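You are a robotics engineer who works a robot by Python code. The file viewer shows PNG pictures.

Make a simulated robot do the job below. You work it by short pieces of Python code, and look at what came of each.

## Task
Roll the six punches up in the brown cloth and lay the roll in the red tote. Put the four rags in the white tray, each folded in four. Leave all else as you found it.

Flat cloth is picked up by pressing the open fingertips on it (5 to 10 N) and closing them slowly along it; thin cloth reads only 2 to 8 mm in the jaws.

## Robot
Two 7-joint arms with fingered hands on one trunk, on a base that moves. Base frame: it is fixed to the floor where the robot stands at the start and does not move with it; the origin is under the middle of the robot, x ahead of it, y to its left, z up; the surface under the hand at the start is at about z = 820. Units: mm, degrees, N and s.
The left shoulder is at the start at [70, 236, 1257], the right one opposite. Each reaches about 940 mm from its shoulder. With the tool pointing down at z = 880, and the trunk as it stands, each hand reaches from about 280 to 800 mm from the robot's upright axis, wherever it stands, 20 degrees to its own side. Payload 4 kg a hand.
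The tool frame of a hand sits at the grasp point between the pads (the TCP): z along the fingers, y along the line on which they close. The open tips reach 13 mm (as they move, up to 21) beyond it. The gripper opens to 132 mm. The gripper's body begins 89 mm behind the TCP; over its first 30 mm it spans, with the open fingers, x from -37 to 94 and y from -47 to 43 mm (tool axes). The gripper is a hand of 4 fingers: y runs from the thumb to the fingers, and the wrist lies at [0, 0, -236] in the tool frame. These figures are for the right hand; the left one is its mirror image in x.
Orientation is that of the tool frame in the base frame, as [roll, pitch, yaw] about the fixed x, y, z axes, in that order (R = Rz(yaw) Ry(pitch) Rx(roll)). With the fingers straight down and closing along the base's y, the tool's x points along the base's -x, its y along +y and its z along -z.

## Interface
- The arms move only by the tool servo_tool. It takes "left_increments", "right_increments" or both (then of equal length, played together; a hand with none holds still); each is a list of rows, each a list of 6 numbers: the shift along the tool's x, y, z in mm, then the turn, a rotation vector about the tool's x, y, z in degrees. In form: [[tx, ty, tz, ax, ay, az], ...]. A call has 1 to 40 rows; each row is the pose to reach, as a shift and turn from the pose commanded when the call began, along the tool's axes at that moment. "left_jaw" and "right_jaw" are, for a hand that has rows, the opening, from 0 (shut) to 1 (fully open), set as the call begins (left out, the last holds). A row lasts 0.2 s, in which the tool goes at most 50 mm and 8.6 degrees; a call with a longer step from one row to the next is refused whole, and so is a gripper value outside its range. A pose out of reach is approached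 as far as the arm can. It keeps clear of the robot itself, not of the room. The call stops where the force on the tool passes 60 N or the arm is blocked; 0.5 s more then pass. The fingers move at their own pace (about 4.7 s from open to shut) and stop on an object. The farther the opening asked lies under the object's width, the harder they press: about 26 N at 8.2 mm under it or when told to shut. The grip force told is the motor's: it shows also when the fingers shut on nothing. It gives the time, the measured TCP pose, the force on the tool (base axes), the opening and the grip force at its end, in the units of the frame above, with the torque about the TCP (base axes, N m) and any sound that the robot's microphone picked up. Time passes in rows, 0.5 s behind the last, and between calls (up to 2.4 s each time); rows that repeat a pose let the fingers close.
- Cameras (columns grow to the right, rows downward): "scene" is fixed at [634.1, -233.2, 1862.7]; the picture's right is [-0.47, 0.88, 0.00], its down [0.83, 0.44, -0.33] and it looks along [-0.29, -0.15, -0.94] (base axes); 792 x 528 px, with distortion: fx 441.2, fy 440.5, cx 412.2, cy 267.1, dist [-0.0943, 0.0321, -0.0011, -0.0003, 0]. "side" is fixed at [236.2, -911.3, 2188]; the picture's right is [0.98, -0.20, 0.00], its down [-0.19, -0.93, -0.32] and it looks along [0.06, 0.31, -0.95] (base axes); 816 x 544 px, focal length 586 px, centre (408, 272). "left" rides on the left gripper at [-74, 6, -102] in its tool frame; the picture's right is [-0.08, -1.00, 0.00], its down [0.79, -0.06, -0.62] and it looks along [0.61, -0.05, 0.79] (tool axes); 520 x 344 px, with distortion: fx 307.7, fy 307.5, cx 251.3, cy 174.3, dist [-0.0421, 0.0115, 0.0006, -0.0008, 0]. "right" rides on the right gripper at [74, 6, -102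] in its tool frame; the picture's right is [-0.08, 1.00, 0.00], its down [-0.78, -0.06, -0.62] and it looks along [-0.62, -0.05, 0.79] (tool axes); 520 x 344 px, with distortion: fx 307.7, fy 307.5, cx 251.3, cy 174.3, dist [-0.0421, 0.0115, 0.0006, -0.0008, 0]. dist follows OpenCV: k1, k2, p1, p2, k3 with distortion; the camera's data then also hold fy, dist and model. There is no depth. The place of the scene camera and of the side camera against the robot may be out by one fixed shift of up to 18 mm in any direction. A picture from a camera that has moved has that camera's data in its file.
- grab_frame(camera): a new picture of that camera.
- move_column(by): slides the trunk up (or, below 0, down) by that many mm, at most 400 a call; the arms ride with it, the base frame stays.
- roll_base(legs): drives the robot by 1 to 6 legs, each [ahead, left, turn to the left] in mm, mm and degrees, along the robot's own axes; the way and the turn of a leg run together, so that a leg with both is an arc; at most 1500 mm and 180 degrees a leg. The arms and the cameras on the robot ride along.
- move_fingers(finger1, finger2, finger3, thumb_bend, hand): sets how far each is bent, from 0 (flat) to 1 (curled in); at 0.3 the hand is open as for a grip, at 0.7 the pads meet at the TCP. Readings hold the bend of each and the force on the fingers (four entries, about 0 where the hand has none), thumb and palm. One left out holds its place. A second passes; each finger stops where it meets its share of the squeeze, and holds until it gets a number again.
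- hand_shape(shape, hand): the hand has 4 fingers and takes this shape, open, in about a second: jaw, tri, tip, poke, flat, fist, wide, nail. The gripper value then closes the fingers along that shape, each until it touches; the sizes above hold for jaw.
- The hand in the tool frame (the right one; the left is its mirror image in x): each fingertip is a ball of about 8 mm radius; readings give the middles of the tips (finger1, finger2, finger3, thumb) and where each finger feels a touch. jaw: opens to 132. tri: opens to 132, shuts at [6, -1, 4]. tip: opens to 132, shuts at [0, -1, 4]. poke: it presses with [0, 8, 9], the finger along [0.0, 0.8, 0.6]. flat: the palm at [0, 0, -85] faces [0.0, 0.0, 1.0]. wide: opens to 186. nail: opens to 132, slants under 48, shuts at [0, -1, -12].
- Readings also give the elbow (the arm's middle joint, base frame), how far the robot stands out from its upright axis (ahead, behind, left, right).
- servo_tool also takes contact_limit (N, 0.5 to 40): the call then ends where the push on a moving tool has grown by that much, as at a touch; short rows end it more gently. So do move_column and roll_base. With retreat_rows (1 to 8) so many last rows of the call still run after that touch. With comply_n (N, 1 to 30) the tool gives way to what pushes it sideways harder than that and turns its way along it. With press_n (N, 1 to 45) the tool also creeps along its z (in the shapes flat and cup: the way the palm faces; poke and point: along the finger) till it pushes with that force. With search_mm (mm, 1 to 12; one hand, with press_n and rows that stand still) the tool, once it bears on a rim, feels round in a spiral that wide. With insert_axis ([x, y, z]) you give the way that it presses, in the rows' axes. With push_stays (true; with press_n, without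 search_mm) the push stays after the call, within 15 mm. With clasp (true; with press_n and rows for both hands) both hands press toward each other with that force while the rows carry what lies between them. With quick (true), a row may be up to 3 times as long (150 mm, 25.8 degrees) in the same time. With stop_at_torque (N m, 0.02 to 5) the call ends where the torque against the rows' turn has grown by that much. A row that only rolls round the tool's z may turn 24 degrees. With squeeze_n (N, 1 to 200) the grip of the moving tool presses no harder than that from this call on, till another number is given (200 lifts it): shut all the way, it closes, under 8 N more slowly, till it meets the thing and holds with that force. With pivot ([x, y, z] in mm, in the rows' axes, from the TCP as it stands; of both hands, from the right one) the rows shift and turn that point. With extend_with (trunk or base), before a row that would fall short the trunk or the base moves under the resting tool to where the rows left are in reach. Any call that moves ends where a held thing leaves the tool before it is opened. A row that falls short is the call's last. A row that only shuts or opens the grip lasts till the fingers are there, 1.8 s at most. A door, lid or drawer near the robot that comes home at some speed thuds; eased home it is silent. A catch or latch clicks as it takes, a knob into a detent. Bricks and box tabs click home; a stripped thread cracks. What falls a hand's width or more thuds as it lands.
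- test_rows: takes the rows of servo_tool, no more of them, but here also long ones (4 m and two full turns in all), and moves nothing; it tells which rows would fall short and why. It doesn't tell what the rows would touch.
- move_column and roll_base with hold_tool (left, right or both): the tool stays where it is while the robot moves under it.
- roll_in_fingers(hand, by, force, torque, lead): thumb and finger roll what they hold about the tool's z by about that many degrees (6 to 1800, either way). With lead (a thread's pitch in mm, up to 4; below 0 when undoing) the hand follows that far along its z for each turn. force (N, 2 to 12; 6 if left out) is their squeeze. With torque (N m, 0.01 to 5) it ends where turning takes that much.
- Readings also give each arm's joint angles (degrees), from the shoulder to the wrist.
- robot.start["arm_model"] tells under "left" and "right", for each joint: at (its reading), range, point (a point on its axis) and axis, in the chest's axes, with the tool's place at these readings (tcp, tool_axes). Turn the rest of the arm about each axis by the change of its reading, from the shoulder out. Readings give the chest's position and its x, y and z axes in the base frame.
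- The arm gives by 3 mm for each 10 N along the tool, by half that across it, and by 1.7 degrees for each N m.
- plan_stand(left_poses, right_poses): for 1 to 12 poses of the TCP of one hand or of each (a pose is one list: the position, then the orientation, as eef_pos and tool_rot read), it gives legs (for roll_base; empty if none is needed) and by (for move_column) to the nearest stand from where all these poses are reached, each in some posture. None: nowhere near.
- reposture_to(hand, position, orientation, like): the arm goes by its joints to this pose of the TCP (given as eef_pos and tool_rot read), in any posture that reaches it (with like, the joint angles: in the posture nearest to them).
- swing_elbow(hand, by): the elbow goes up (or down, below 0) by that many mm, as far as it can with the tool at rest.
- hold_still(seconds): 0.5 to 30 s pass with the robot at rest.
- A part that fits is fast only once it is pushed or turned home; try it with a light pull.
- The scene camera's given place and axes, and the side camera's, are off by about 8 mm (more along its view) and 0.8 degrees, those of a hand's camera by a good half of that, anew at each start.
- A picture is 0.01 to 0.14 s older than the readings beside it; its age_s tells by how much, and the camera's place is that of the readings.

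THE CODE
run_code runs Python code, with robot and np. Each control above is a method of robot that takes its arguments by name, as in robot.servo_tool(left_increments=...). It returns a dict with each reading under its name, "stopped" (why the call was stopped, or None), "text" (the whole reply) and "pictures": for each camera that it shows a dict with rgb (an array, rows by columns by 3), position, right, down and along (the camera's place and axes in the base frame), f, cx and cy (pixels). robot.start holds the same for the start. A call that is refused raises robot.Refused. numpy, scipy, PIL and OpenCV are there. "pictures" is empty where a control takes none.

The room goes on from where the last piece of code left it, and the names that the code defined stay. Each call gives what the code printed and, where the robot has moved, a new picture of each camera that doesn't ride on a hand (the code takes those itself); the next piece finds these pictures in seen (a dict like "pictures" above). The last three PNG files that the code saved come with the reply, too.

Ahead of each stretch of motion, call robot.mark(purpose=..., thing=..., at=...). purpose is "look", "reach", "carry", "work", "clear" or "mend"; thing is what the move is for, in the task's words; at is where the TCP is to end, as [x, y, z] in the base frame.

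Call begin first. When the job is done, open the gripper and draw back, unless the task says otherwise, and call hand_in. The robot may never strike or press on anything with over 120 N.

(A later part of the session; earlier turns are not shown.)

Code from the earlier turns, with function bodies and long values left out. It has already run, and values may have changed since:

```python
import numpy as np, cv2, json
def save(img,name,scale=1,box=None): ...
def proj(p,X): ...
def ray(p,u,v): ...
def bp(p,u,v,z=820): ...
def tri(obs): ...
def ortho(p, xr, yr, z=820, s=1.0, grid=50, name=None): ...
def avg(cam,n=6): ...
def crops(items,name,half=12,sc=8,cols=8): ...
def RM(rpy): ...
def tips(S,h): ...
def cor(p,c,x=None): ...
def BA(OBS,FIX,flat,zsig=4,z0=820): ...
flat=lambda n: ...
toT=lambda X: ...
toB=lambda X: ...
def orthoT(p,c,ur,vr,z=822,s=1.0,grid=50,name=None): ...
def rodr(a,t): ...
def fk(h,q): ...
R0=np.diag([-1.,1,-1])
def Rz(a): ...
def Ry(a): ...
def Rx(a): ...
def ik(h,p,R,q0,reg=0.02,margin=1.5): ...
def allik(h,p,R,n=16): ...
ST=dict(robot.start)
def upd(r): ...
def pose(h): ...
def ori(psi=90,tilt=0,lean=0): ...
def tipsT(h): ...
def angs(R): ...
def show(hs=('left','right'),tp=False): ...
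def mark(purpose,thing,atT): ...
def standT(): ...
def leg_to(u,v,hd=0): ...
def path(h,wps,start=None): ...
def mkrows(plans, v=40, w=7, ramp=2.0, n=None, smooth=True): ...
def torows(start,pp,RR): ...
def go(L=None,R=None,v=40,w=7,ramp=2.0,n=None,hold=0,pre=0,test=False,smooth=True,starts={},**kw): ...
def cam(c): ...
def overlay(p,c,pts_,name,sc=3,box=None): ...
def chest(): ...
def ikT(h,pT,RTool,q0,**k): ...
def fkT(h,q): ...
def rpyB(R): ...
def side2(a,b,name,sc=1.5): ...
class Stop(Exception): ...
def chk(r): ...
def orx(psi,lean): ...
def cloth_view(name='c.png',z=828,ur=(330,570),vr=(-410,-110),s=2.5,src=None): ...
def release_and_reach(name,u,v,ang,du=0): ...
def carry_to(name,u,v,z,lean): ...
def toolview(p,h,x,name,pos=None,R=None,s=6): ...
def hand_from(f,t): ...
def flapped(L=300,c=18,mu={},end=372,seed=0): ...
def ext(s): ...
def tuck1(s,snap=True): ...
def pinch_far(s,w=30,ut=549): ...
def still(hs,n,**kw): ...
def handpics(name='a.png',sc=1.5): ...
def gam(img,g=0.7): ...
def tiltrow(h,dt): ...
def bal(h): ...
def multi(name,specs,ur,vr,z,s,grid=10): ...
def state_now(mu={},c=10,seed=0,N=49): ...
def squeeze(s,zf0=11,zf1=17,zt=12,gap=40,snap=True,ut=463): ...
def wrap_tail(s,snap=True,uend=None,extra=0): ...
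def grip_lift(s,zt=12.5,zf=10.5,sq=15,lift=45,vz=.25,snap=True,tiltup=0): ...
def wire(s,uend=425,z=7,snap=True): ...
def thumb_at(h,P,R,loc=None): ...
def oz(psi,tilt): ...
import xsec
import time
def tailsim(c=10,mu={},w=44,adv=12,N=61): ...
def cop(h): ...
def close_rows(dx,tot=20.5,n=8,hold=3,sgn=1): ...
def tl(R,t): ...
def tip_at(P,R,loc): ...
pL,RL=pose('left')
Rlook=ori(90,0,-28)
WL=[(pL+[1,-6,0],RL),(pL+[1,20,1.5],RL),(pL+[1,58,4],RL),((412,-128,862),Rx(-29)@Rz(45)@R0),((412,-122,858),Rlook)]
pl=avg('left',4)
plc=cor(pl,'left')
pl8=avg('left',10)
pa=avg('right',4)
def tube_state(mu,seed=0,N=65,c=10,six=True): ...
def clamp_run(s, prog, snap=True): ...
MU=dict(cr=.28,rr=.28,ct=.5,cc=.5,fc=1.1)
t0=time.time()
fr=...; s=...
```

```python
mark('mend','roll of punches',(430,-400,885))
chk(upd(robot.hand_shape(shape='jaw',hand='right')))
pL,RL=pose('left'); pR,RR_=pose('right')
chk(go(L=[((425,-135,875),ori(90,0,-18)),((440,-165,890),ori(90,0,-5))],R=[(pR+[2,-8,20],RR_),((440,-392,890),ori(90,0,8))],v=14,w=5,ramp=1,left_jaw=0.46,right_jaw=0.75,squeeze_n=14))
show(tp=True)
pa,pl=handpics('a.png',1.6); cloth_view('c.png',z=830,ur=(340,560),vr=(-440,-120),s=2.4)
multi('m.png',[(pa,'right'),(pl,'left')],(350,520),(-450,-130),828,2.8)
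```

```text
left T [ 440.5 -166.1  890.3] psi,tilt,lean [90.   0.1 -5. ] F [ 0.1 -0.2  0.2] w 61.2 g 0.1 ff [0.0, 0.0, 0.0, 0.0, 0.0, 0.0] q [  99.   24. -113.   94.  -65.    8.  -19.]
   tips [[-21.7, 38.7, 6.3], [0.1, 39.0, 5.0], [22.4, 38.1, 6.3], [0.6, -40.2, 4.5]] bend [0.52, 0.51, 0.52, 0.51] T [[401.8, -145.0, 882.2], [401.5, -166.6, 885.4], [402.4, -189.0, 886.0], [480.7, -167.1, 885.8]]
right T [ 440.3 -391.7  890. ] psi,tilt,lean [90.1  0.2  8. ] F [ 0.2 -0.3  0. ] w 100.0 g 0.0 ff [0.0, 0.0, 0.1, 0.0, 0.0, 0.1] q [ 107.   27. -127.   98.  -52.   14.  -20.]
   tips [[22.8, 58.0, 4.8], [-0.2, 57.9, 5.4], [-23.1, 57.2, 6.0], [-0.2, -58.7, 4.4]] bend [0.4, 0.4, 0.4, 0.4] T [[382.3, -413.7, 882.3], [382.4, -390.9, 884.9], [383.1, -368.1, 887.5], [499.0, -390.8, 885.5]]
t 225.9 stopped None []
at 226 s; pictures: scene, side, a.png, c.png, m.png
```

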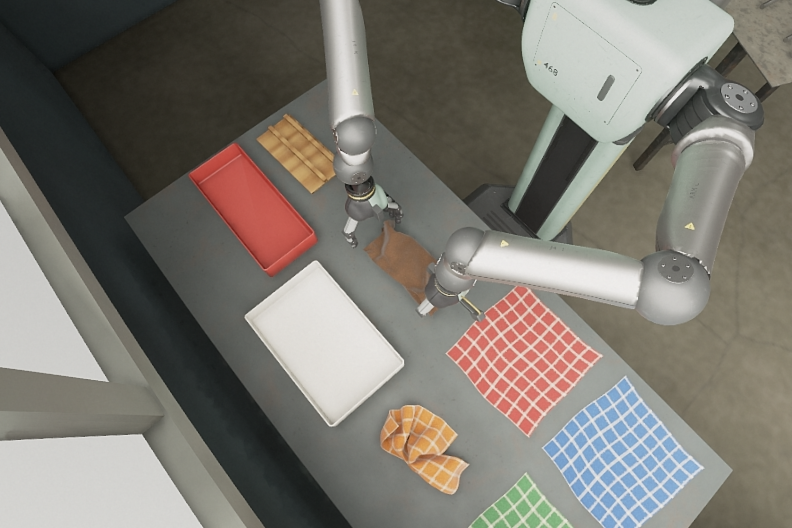

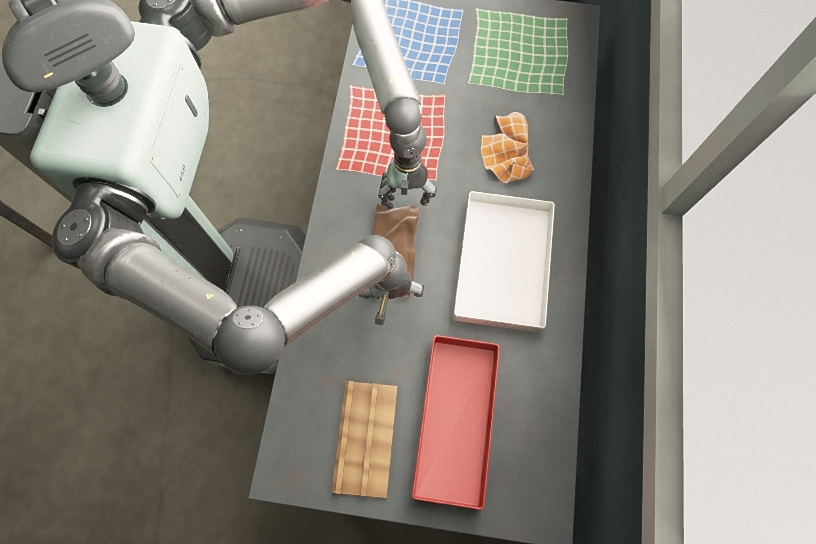

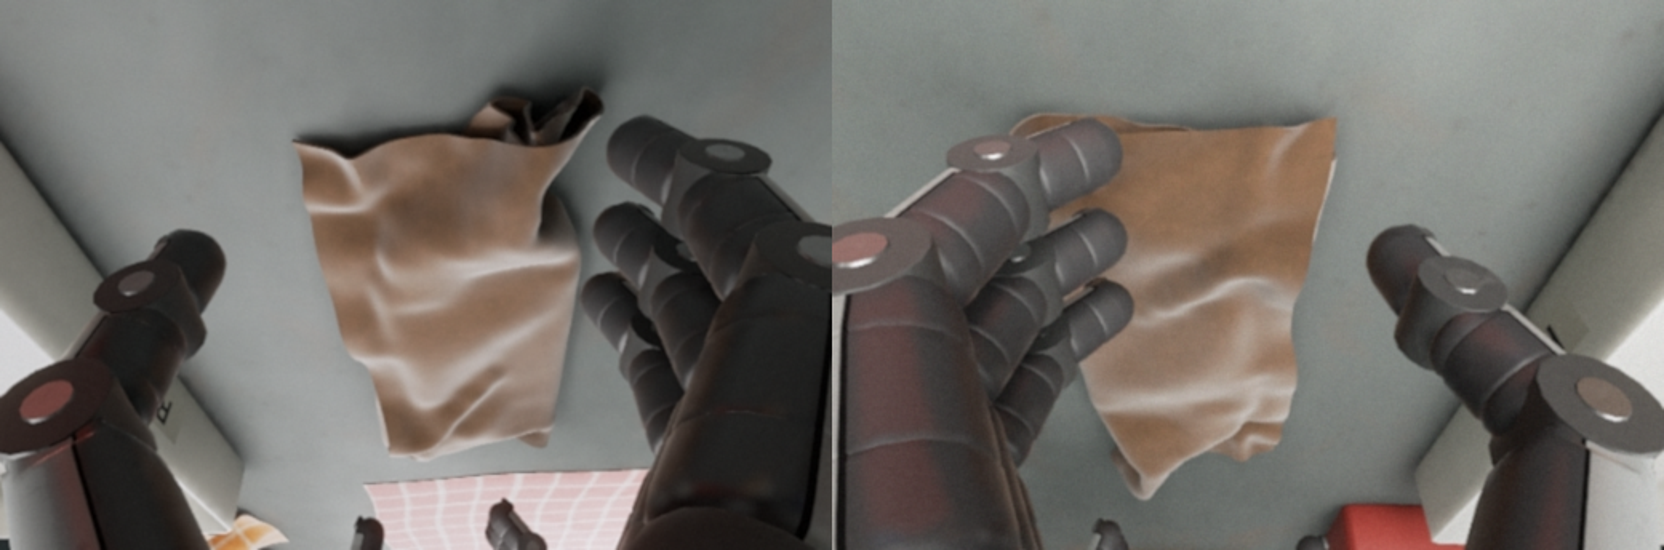

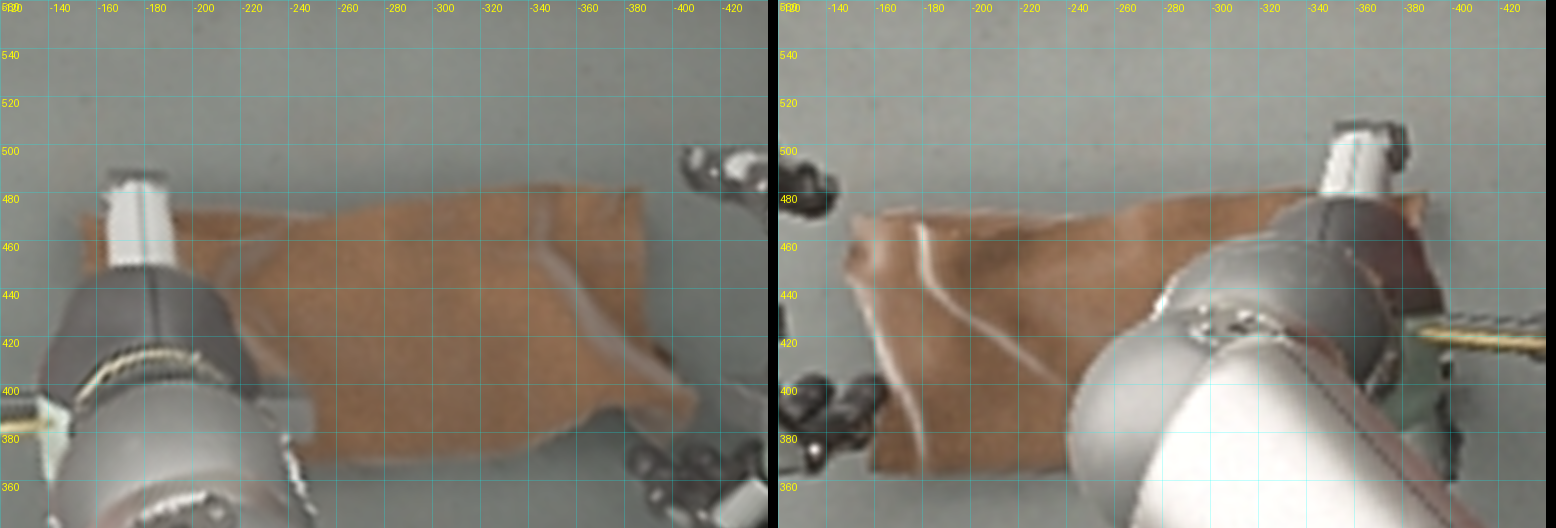

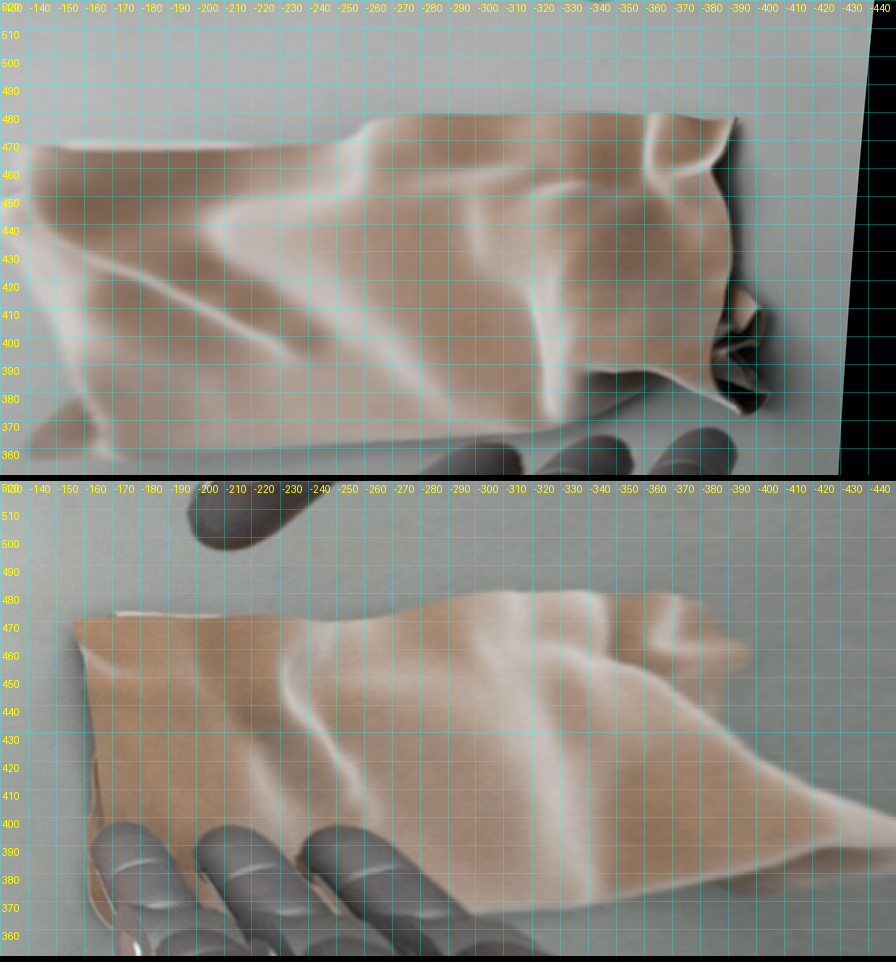

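```python
RLq=oz(0,-33); locq=[0,31.5,5.2]
RRp=oz(0,0.3)
WL=[((425,-155,888),oz(50,-14)),(tip_at((413,-138,850),RLq,locq),oz(6,-31)),(tip_at((413,-143,830.5),RLq,locq),RLq)]
WR=[((458,-378,885),oz(50,0)),((473,-361,866),oz(4,0.3)),((473,-360.5,852),RRp)]
go(L=WL,R=WR,v=[14,14,7],w=8,ramp=1.5,test=True)
mark('mend','tail of the brown cloth',(473,-360,835))
chk(go(L=WL,R=WR,v=[14,14,7],w=8,ramp=1.5,left_jaw=0.36,right_jaw=0.25))
show(tp=True)
pa,pl=handpics('a.png',1.6)
multi('m.png',[(pa,'right')],(400,520),(-430,-280),824,6)
```

```text
16 rows: every row is in reach
left fingertips at the last pose, as now bent (base frame): [[363.0, -277.0, 826.0], [342.0, -268.0, 826.0], [320.0, -261.0, 827.0], [320.0, -330.0, 871.0]]
right fingertips at the last pose, as now bent (base frame): [[321.0, -437.0, 847.0], [343.0, -445.0, 846.0], [364.0, -453.0, 846.0], [303.0, -555.0, 848.0]]
left T [ 412.6 -165.5  852.2] psi,tilt,lean [ -0.1  -0.  -33.4] F [ 0.2 -0.2  0.6] w 47.3 g 0.0 ff [0.0, 0.1, 0.1, 0.0, 0.0, 0.0] q [  96.   42. -126.  102.  -29.   14. -118.]
   tips [[-22.9, 31.9, 6.7], [-0.2, 32.1, 5.5], [23.4, 32.0, 4.9], [-1.0, -32.7, 3.6]] bend [0.55, 0.55, 0.55, 0.56] T [[435.5, -142.6, 829.1], [412.8, -141.8, 829.9], [389.2, -141.5, 830.5], [413.5, -194.8, 867.2]]
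right T [ 473.6 -360.1  851.7] psi,tilt,lean [-0.  -0.1 -0. ] F [-0.1  0.2  0.1] w 32.3 g 0.1 ff [0.0, 0.0, 0.0, 0.1, 0.1, 0.0] q [  94.   17. -114.   81.  -67.    7.   64.]
   tips [[23.2, 23.5, 5.2], [0.1, 24.0, 5.0], [-22.5, 23.8, 5.0], [0.8, -26.0, 4.8]] bend [0.6, 0.6, 0.6, 0.6] T [[450.4, -336.6, 846.5], [473.5, -336.1, 846.7], [496.1, -336.3, 846.7], [472.8, -386.1, 846.9]]
t 229.5 stopped None []
at 229 s; pictures: scene, side, a.png, m.png
```

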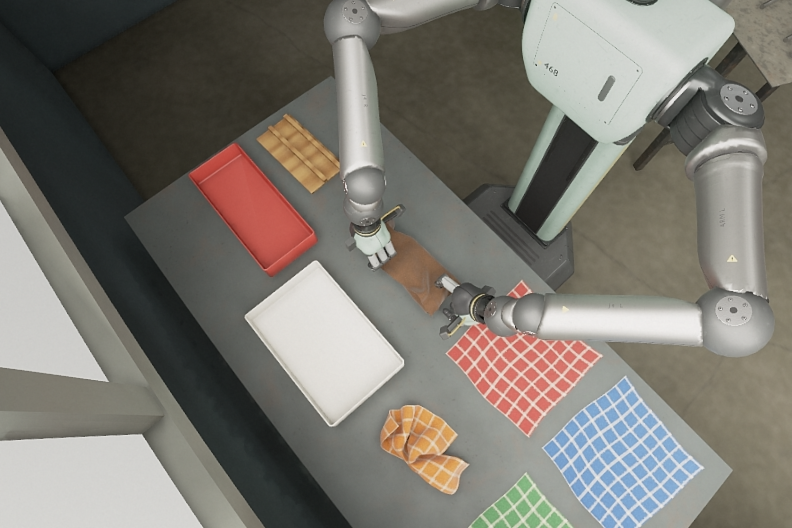

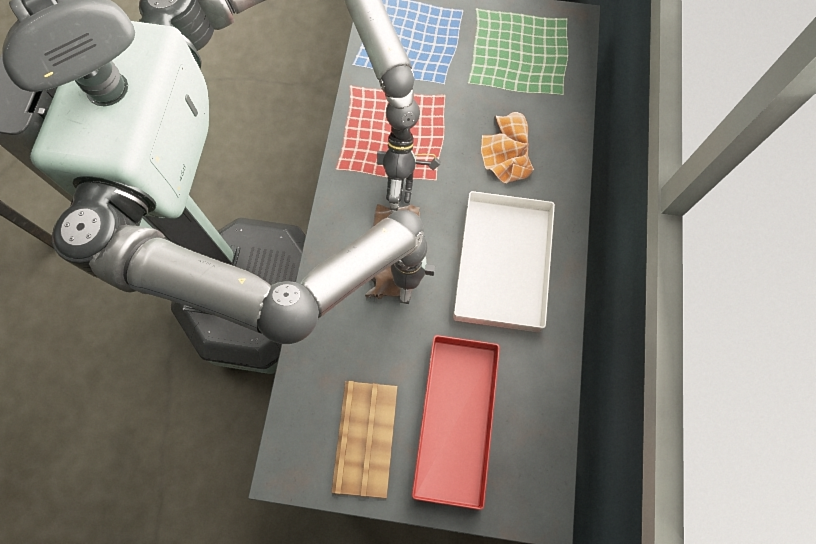

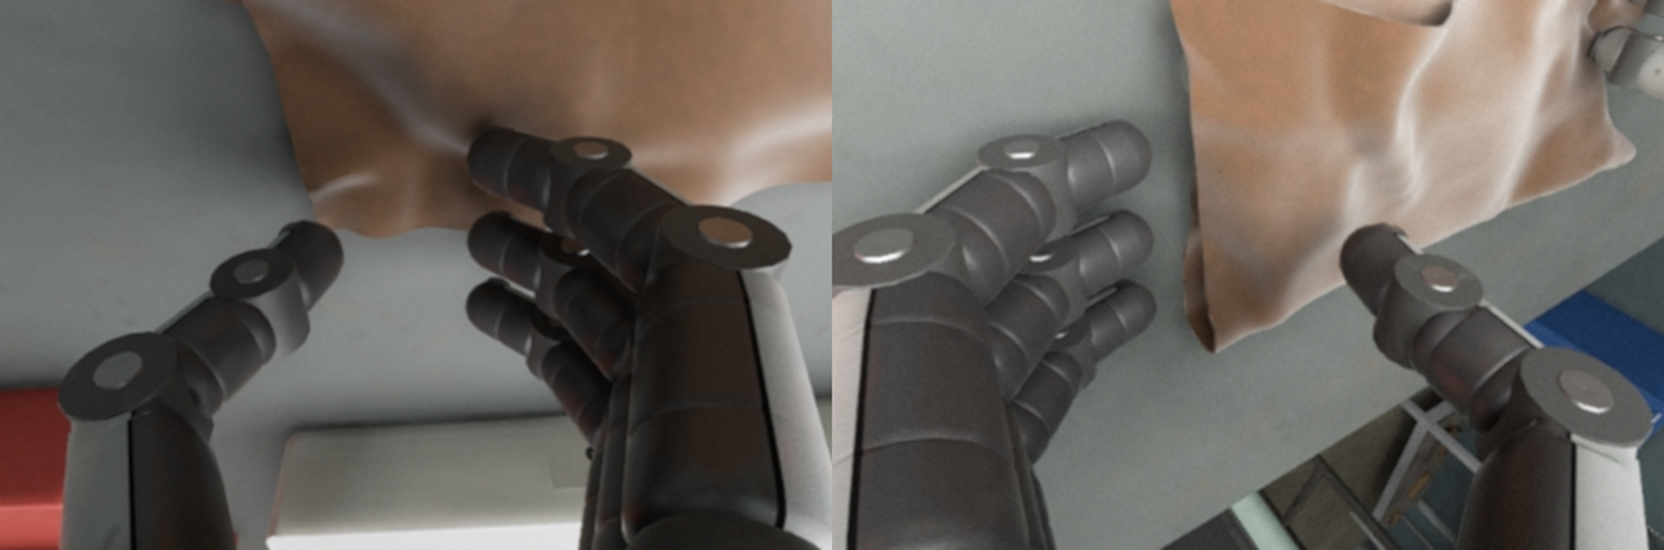

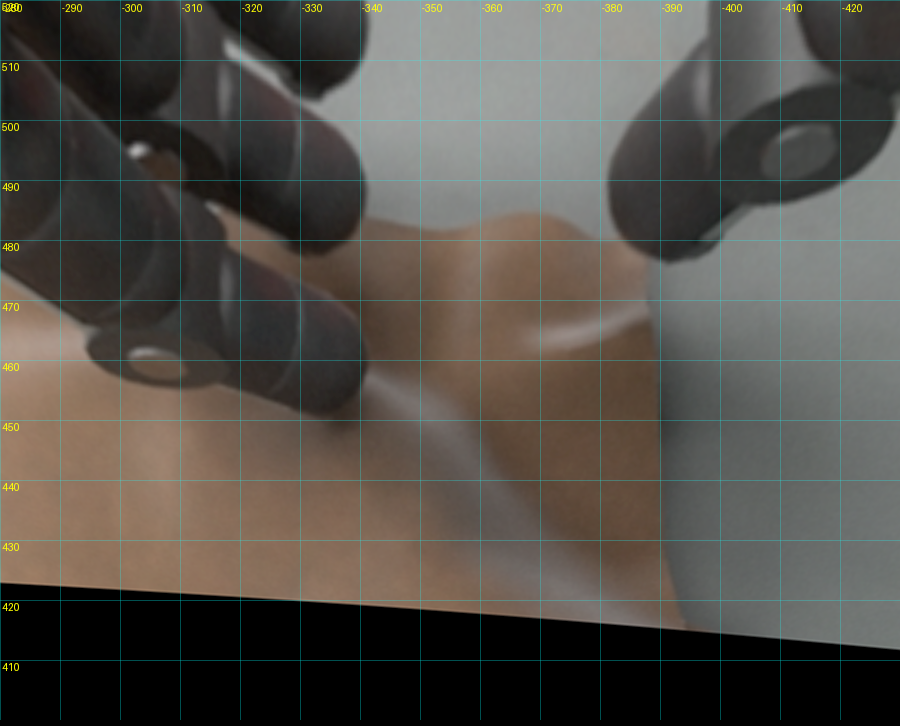

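```python
pL,RL=pose('left'); RRp=oz(-8,0.3)
chk(go(L=[(pL+[0,-18,0],RL),(pL+[0,-36,0.3],RL)],R=[((472.5,-357.5,846),RRp),((472.5,-357.5,836),RRp)],v=[4,3.5],w=4,ramp=1,contact_limit=9))
show(tp=True)
chk(still(['right'],4,press_n=9)); show(['right'],True); print(cop('right'))
pa,pl=handpics('a.png',1.6)
```

```text
left T [ 412.4 -201.6  852.6] psi,tilt,lean [ -0.1   0.1 -33.3] F [0.1 0.3 0.4] w 47.3 g 0.0 ff [0.0, 0.0, 0.1, 0.1, 0.0, 0.0] q [  94.   37. -124.  102.  -29.   12. -115.]
   tips [[-22.9, 31.9, 6.7], [-0.2, 32.1, 5.5], [23.4, 32.0, 4.9], [-1.0, -32.7, 3.6]] bend [0.55, 0.55, 0.55, 0.56] T [[435.3, -178.7, 829.5], [412.6, -177.8, 830.4], [389.0, -177.5, 830.9], [413.3, -230.9, 867.5]]
right T [ 472.  -357.7  836.6] psi,tilt,lean [-7.8 -0.1  0.3] F [-0.2 -0.2  1.2] w 32.3 g 0.3 ff [0.0, 0.1, 0.0, 0.1, 0.0, 0.0] q [  91.   17. -113.   80.  -67.    5.   71.]
   tips [[23.2, 23.5, 5.2], [0.1, 24.0, 5.0], [-22.5, 23.8, 5.0], [0.8, -26.0, 4.8]] bend [0.6, 0.6, 0.6, 0.6] T [[452.2, -331.2, 831.5], [475.1, -333.9, 831.7], [497.5, -337.1, 831.8], [467.7, -383.3, 831.7]]
t 232.1 stopped None []
right T [ 472.1 -357.2  834.9] psi,tilt,lean [-7.8 -0.   0.3] F [-0.3 -1.3  9. ] w 32.3 g 0.1 ff [0.0, 0.1, 0.0, 0.0, 0.0, 0.0] q [  91.   17. -113.   79.  -67.    5.   71.]
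   tips [[23.2, 23.5, 5.2], [0.1, 24.0, 5.0], [-22.5, 23.8, 5.0], [0.8, -26.0, 4.8]] bend [0.61, 0.6, 0.6, 0.6] T [[452.3, -330.7, 829.8], [475.3, -333.4, 830.0], [497.6, -336.6, 830.0], [467.8, -382.8, 830.0]]
t 233.3 stopped None []
[12.9  7.5]
at 234 s; pictures: scene, side, a.png
```

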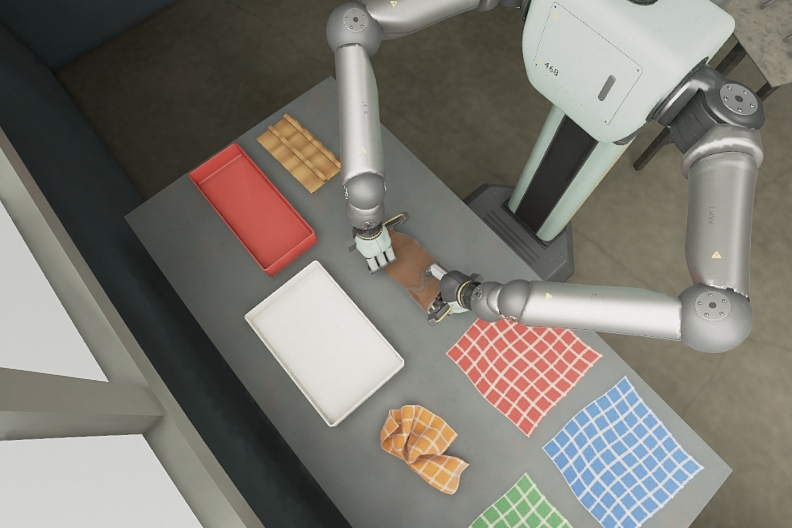

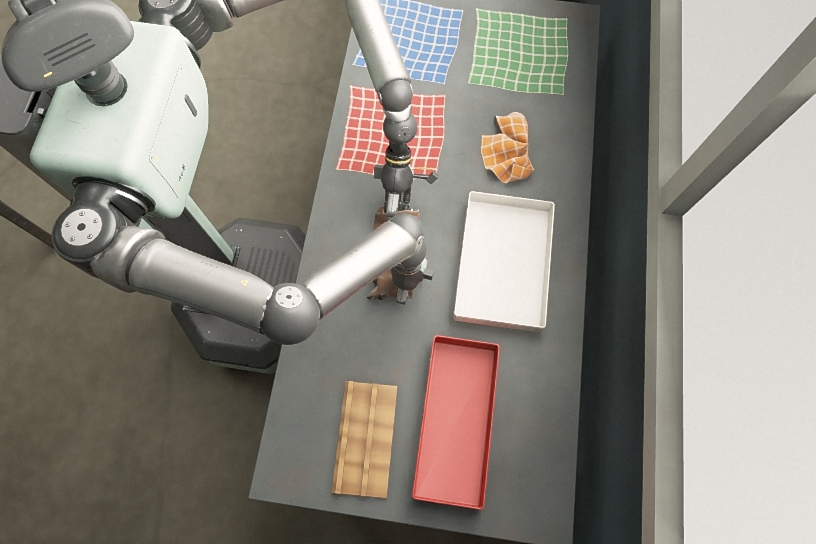

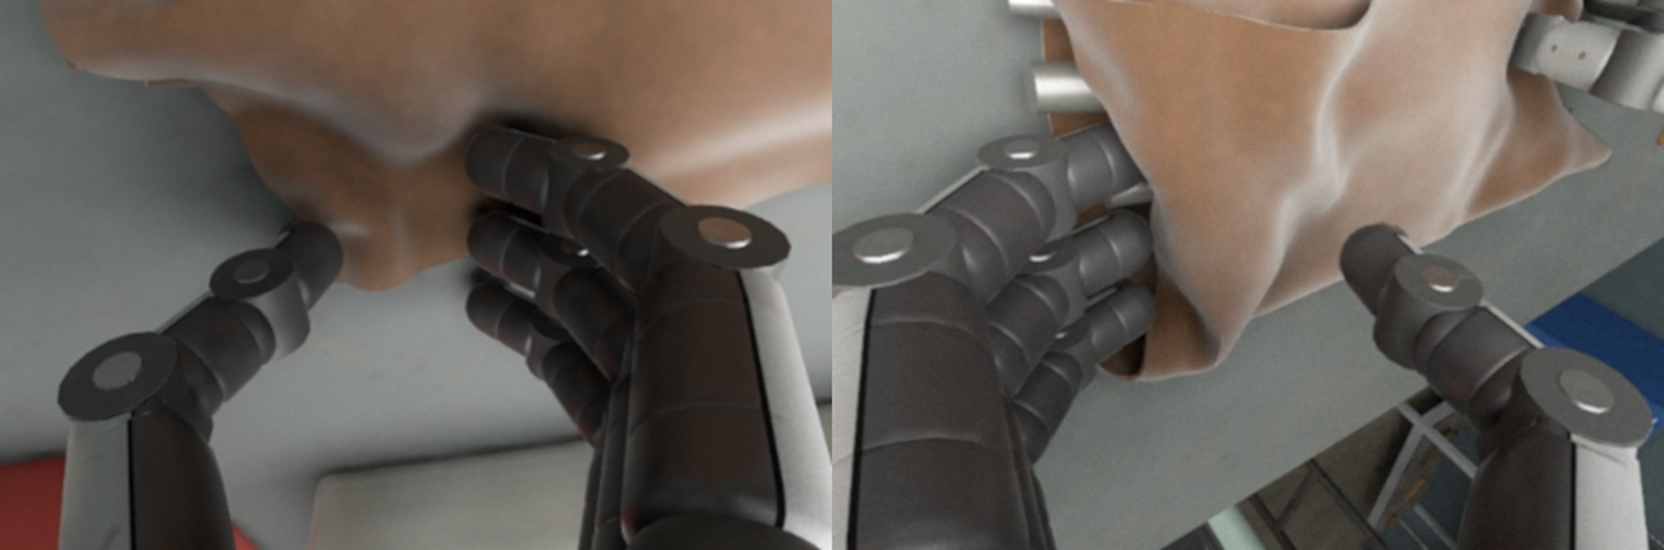

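```python
rowsR=[[0,15*min(i+1,6)/6,0,0,1.2,0] for i in range(9)]
chk(upd(robot.servo_tool(right_increments=rowsR,right_jaw=0,press_n=9,squeeze_n=9)))
pL,RL=pose('left')
chk(go(L=[(pL+RL@np.array([0,19,0])+[0,-3,3],RL)],n=8,ramp=0.1,hold=2,left_jaw=0,squeeze_n=9))
show(tp=True)
for h in ('left','right'): t=np.array(ST[h+'_fingertips']); print(h,np.linalg.norm(t[1]-t[3]).round(1))
pa,pl=handpics('a.png',1.6)
```

```text
left T [ 412.2 -189.3  845.1] psi,tilt,lean [ -0.1  -0.  -33.4] F [ 0.1 -0.2  0.3] w 0.0 g 8.4 ff [0.0, 0.0, 0.0, 0.0, 0.0, 0.0] q [  94.   39. -124.  101.  -28.   12. -116.]
   tips [[-22.8, -3.7, 2.9], [0.5, 9.1, 7.7], [23.6, -1.3, 3.8], [0.3, -7.7, 4.0]] bend [0.75, 0.69, 0.74, 0.7] T [[435.0, -194.0, 844.8], [411.7, -185.9, 833.7], [388.6, -192.4, 842.6], [411.9, -197.9, 846.0]]
right T [ 474.9 -342.9  835. ] psi,tilt,lean [-7.8  0.8  0.5] F [-0.3 -1.2  9.1] w 0.0 g 9.5 ff [0.1, 0.0, 0.0, 0.0, 0.0, 0.1] q [  90.   14. -113.   76.  -68.    7.   70.]
   tips [[23.1, -0.6, 3.2], [-0.1, 7.8, 6.1], [-23.0, -3.5, 3.4], [0.3, -10.0, 3.5]] bend [0.74, 0.7, 0.75, 0.7] T [[451.9, -340.3, 832.2], [476.0, -335.1, 829.0], [497.2, -349.5, 831.2], [473.2, -352.7, 831.4]]
t 238.9 stopped None []
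left 17.2
right 18.0
at 239 s; pictures: scene, side, a.png
```

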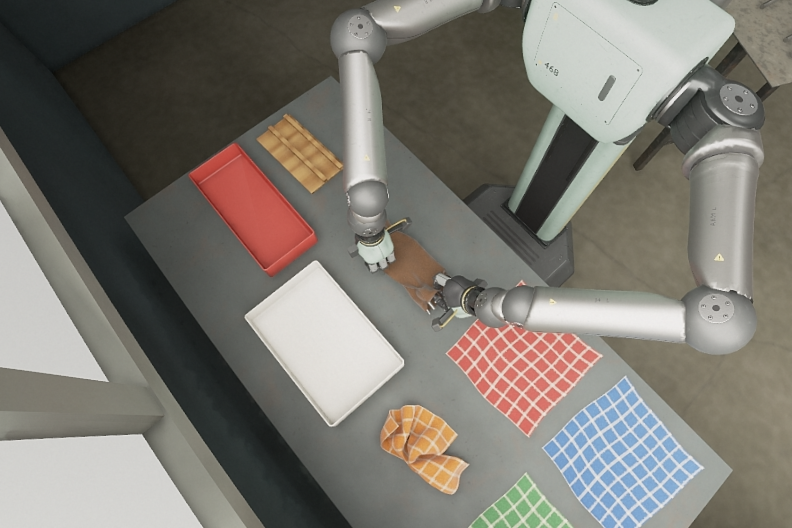

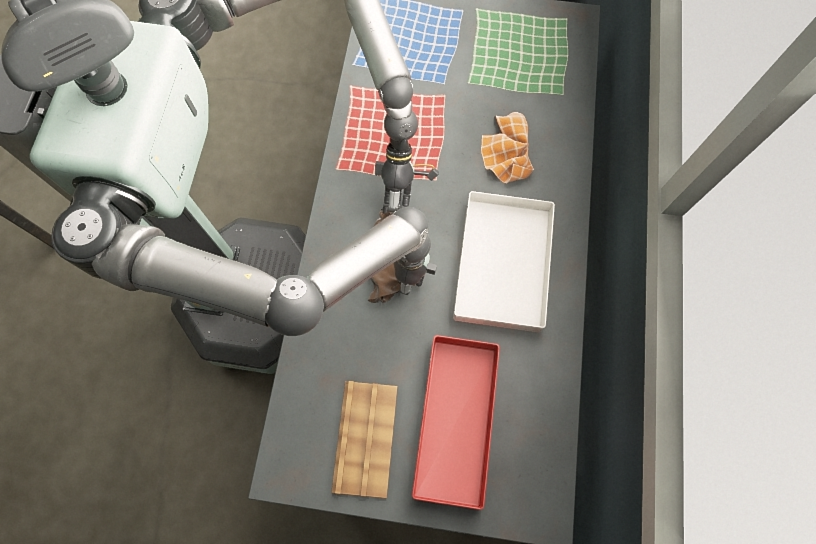

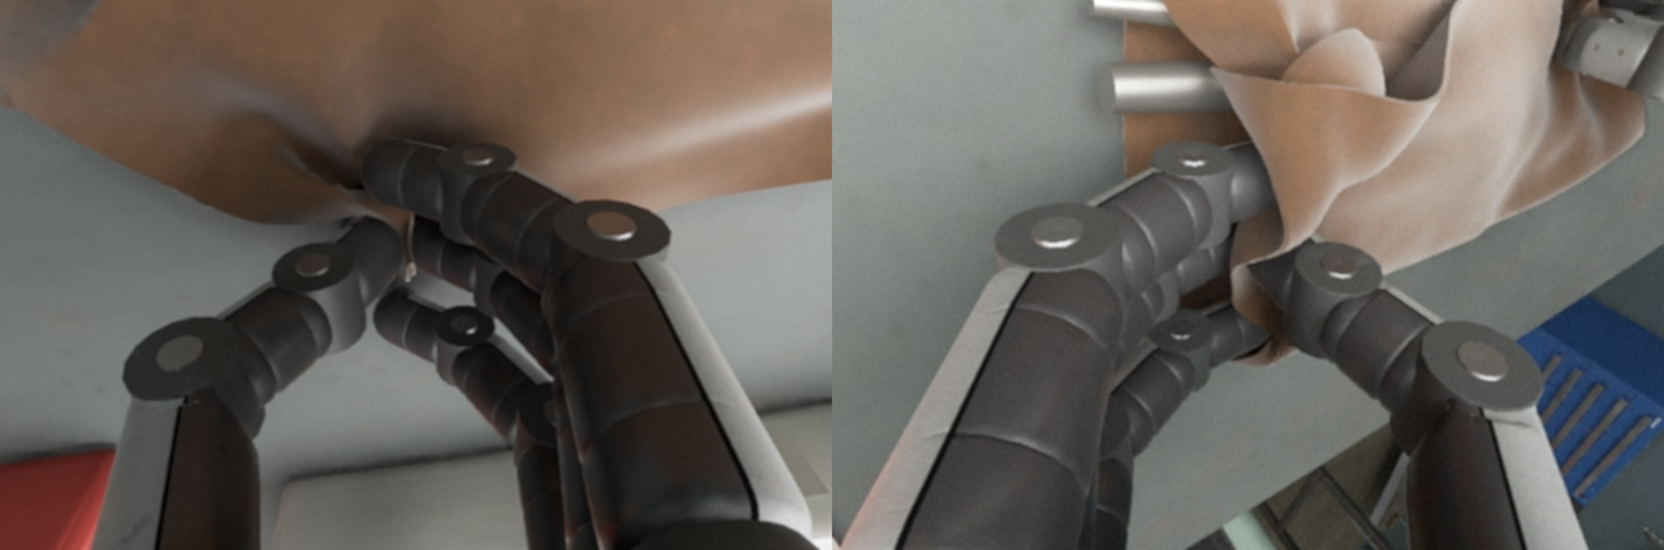

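```python
pL,RL=pose('left'); pR,RR_=pose('right')
WL=[((408,-178,868),RL),((378,-170,892),RL),((340,-168,886),RL)]
WR=[((468,-346,868),oz(-5,0)),((415,-355,908),oz(0,0)),((345,-362,910),oz(0,0))]
chk(go(L=WL,R=WR,v=16,w=5,ramp=1.5,left_jaw=0,right_jaw=0,squeeze_n=13))
show(); pa,pl=handpics('a.png',1.6)
```

```text
left T [ 340.9 -168.8  885.3] psi,tilt,lean [ -0.1  -0.  -33.3] F [ 1.  -1.3 -0.6] w 0.0 g 13.2 ff [0.0, 0.0, 0.0, 0.0, 0.1, 0.0] q [ 100.   49. -126.  119.  -32.    6. -114.]
right T [ 344.6 -361.7  906.1] psi,tilt,lean [-0.4  0.2  0.1] F [ 0.2 -0.   0.1] w 0.0 g 13.3 ff [0.1, 0.0, 0.0, 0.0, 0.0, 0.1] q [ 100.   27. -110.  114.  -72.    2.   86.]
t 242.1 stopped None []
at 242 s; pictures: scene, side, a.png
```

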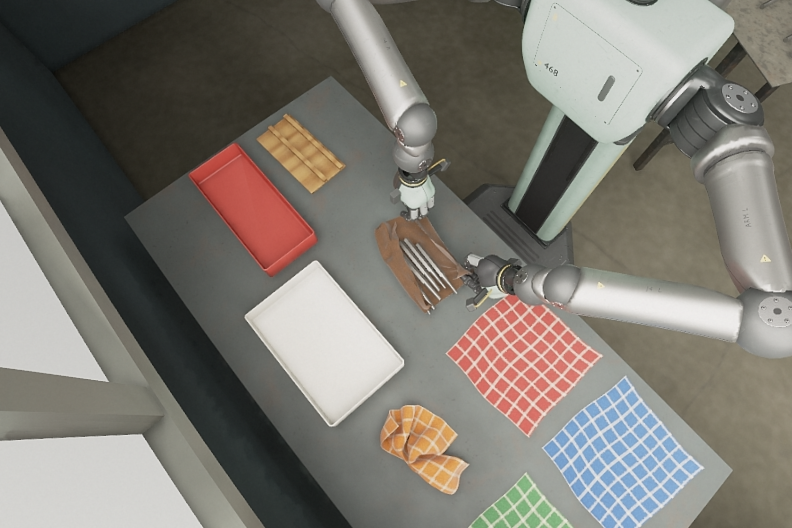

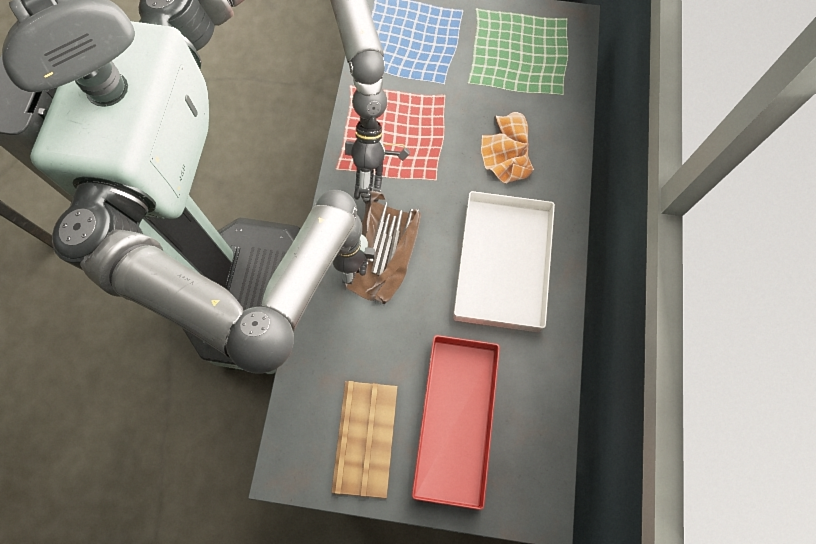

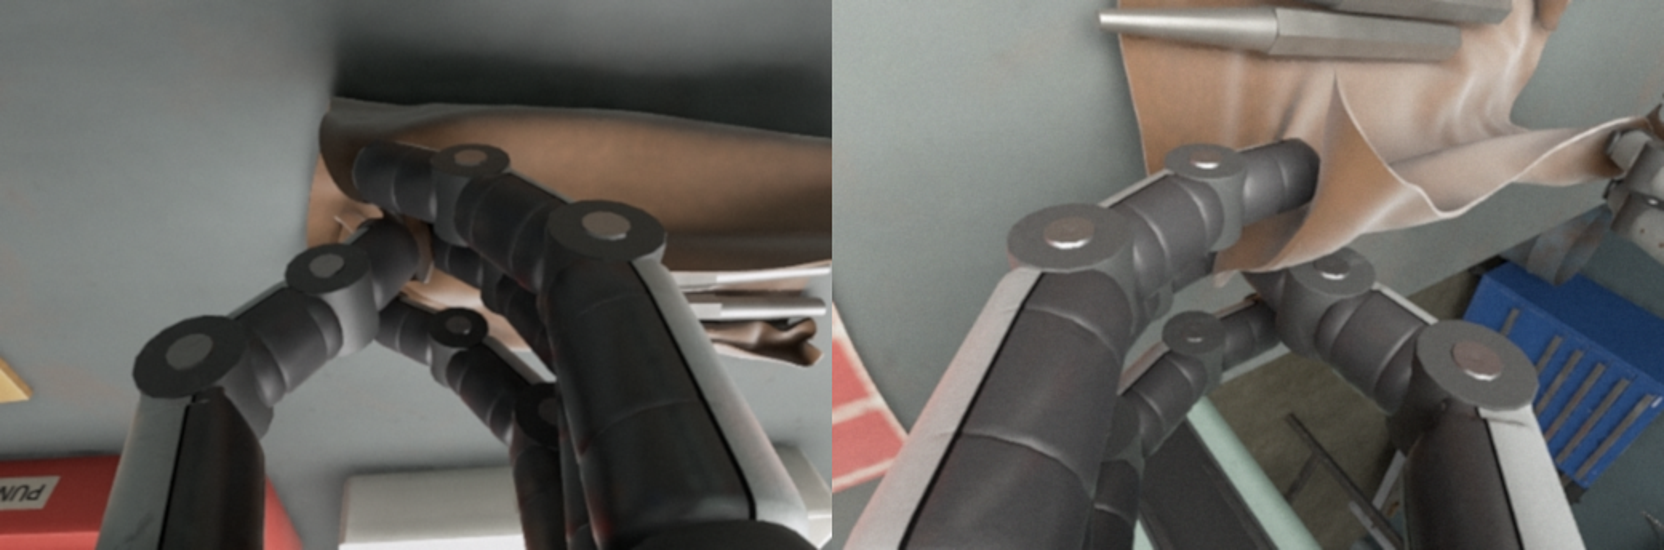

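```python
pL,RL=pose('left'); pR,RR_=pose('right')
WL=[((332,-174,876),RL),((305,-182,868),RL),((262,-182,864),RL),((212,-178,866),RL)]
WR=[((333,-364,904),oz(0,0)),((305,-368,888),oz(0,-4)),((276,-372,862),oz(0,-8)),((260,-375,842),oz(0,-8))]
go(L=WL,R=WR,v=[4,9,14,14],w=5,ramp=1.5,test=True)
chk(go(L=WL,R=WR,v=[4,9,14,14],w=5,ramp=1.5,left_jaw=0.25))
show(); pa,pl=handpics('a.png',1.6)
cloth_view('c.png',z=826,ur=(200,520),vr=(-440,-110),s=2.3)
```

```text
16 rows: every row is in reach
left fingertips at the last pose, as now bent (base frame): [[158.0, -252.0, 868.0], [141.0, -234.0, 854.0], [115.0, -236.0, 868.0], [136.0, -245.0, 867.0]]
right fingertips at the last pose, as now bent (base frame): [[95.0, -436.0, 841.0], [121.0, -432.0, 834.0], [137.0, -454.0, 841.0], [115.0, -447.0, 841.0]]
left T [ 211.8 -177.3  866.9] psi,tilt,lean [ -0.    0.  -33.4] F [0.3 0.1 0.2] w 33.7 g 0.1 ff [0.1, 0.0, 0.0, 0.1, 0.1, 0.0] q [  90.   57. -124.  138.  -32.  -13. -115.]
right T [ 259.8 -375.3  842.6] psi,tilt,lean [ 0.1  0.1 -8.1] F [ 0.2  0.6 -0.1] w 0.0 g 12.4 ff [0.1, 0.1, 0.0, 0.1, 0.0, 0.0] q [  97.   18. -120.  123.  -71.   -8.  102.]
t 246.2 stopped None []
at 246 s; pictures: scene, side, a.png, c.png
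```

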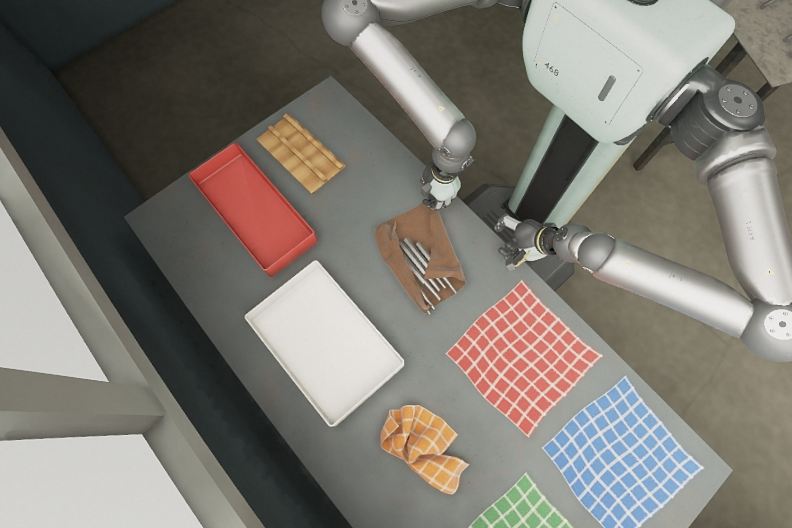

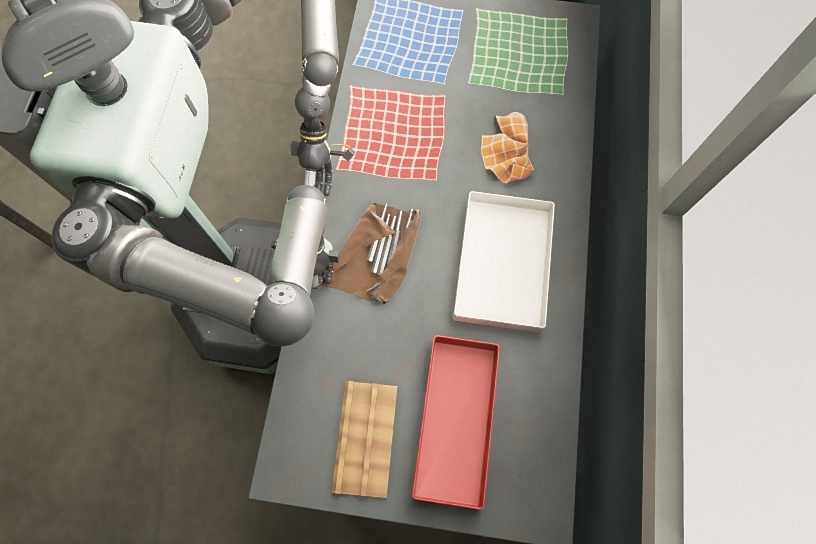

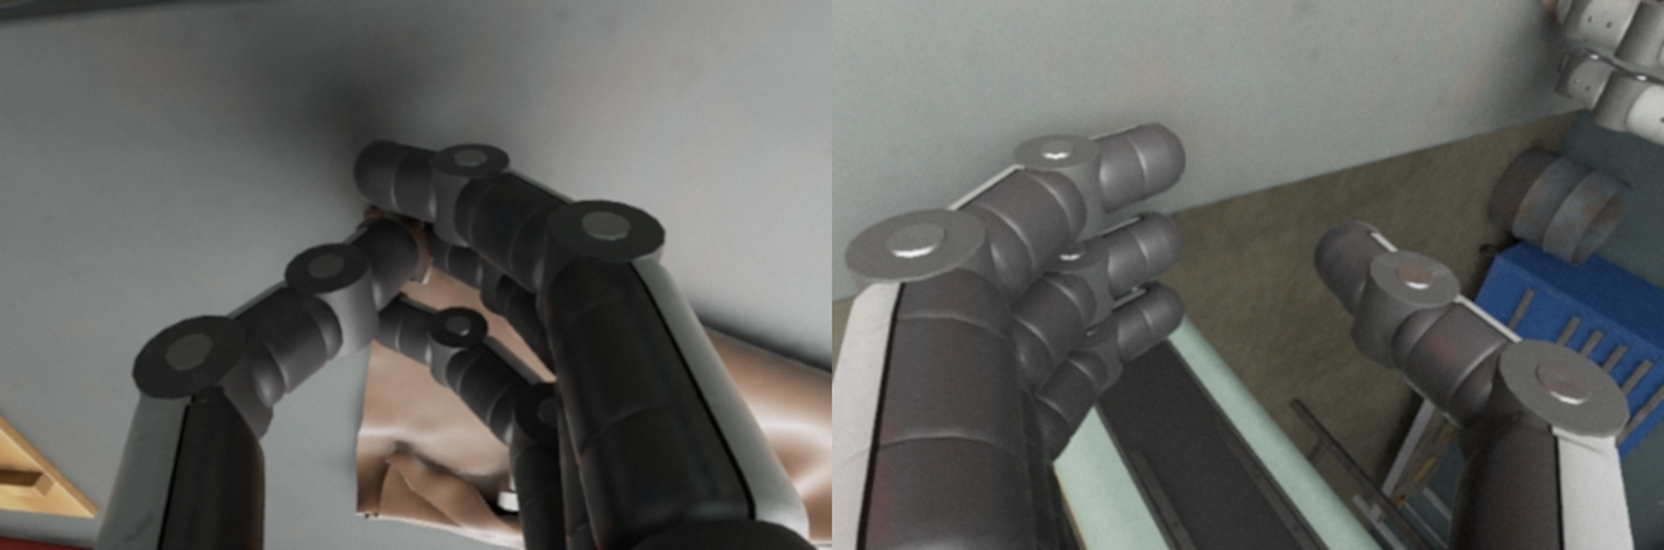

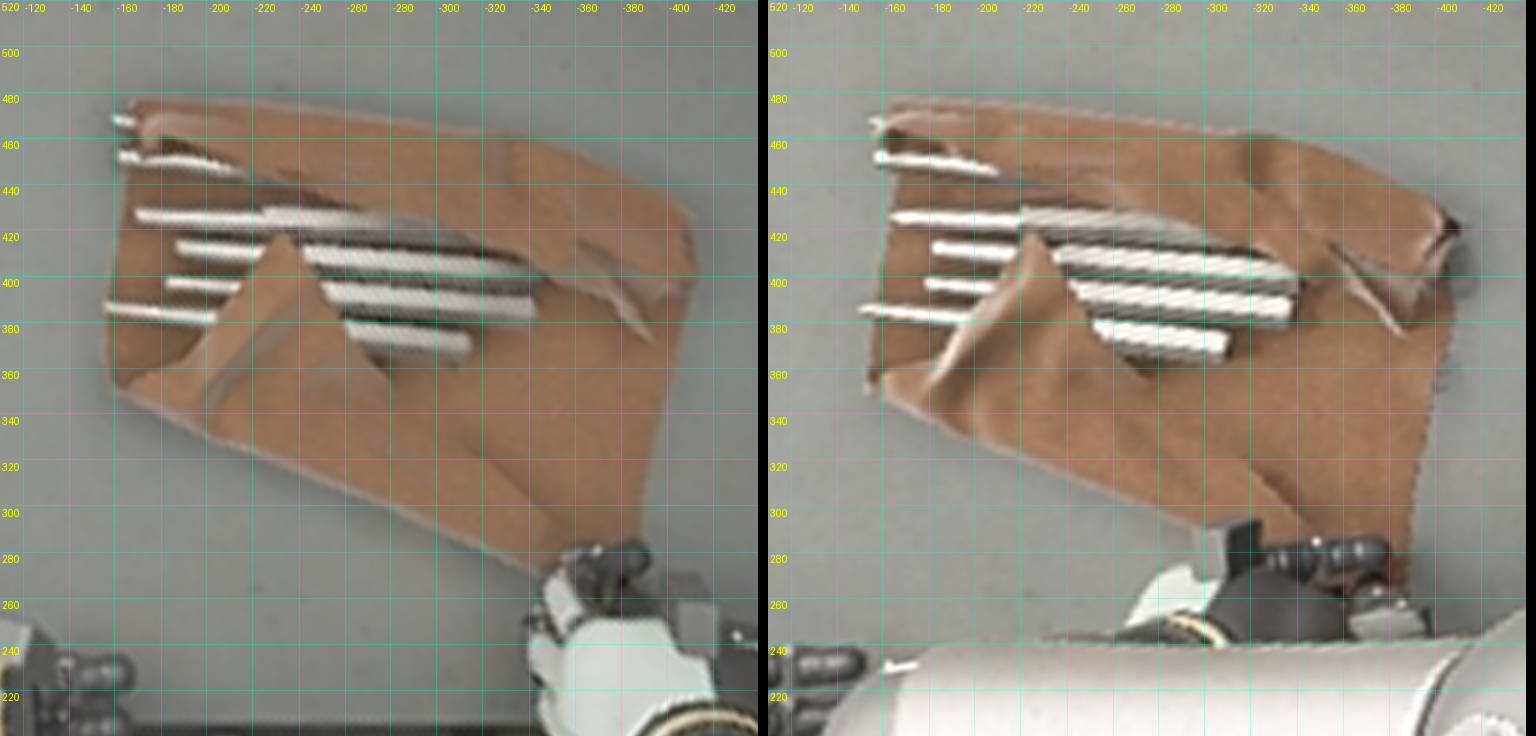

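```python
RLp=oz(0,0.5)
WL=[((260,-180,885),oz(0,-24)),((350,-215,890),oz(0,-6)),((392,-235,872),RLp)]
go(L=WL,v=[30,30,16],w=7,test=True)
mark('mend','left corner of the tail',(392,-235,848))
chk(go(L=WL,v=[30,30,16],w=7,left_jaw=0.22))
show(['left'],True); pl=avg('left',3); save(gam(pl['rgb'],.8),'a.png',2.5)
multi('m.png',[(pl,'left')],(330,490),(-330,-140),836,5)
```

```text
11 rows: every row is in reach
left fingertips at the last pose, as now bent (base frame): [[318.0, -339.0, 867.0], [297.0, -331.0, 867.0], [275.0, -324.0, 867.0], [280.0, -379.0, 868.0]]
left T [ 391.7 -235.8  871.2] psi,tilt,lean [-0.2 -0.1  0.7] F [ 0.  -0.1  0.1] w 28.9 g 0.1 ff [0.0, 0.0, 0.1, 0.0, 0.1, 0.1] q [ 102.    9. -120.   96.  -62.    8.  -93.]
   tips [[-23.6, 21.8, 5.4], [0.3, 21.9, 5.1], [22.9, 21.8, 4.9], [-0.3, -23.8, 4.2]] bend [0.62, 0.61, 0.62, 0.61] T [[415.4, -214.1, 866.1], [391.5, -213.9, 866.4], [368.9, -213.9, 866.5], [392.0, -259.6, 866.7]]
t 249.3 stopped None []
at 249 s; pictures: scene, side, a.png, m.png
```

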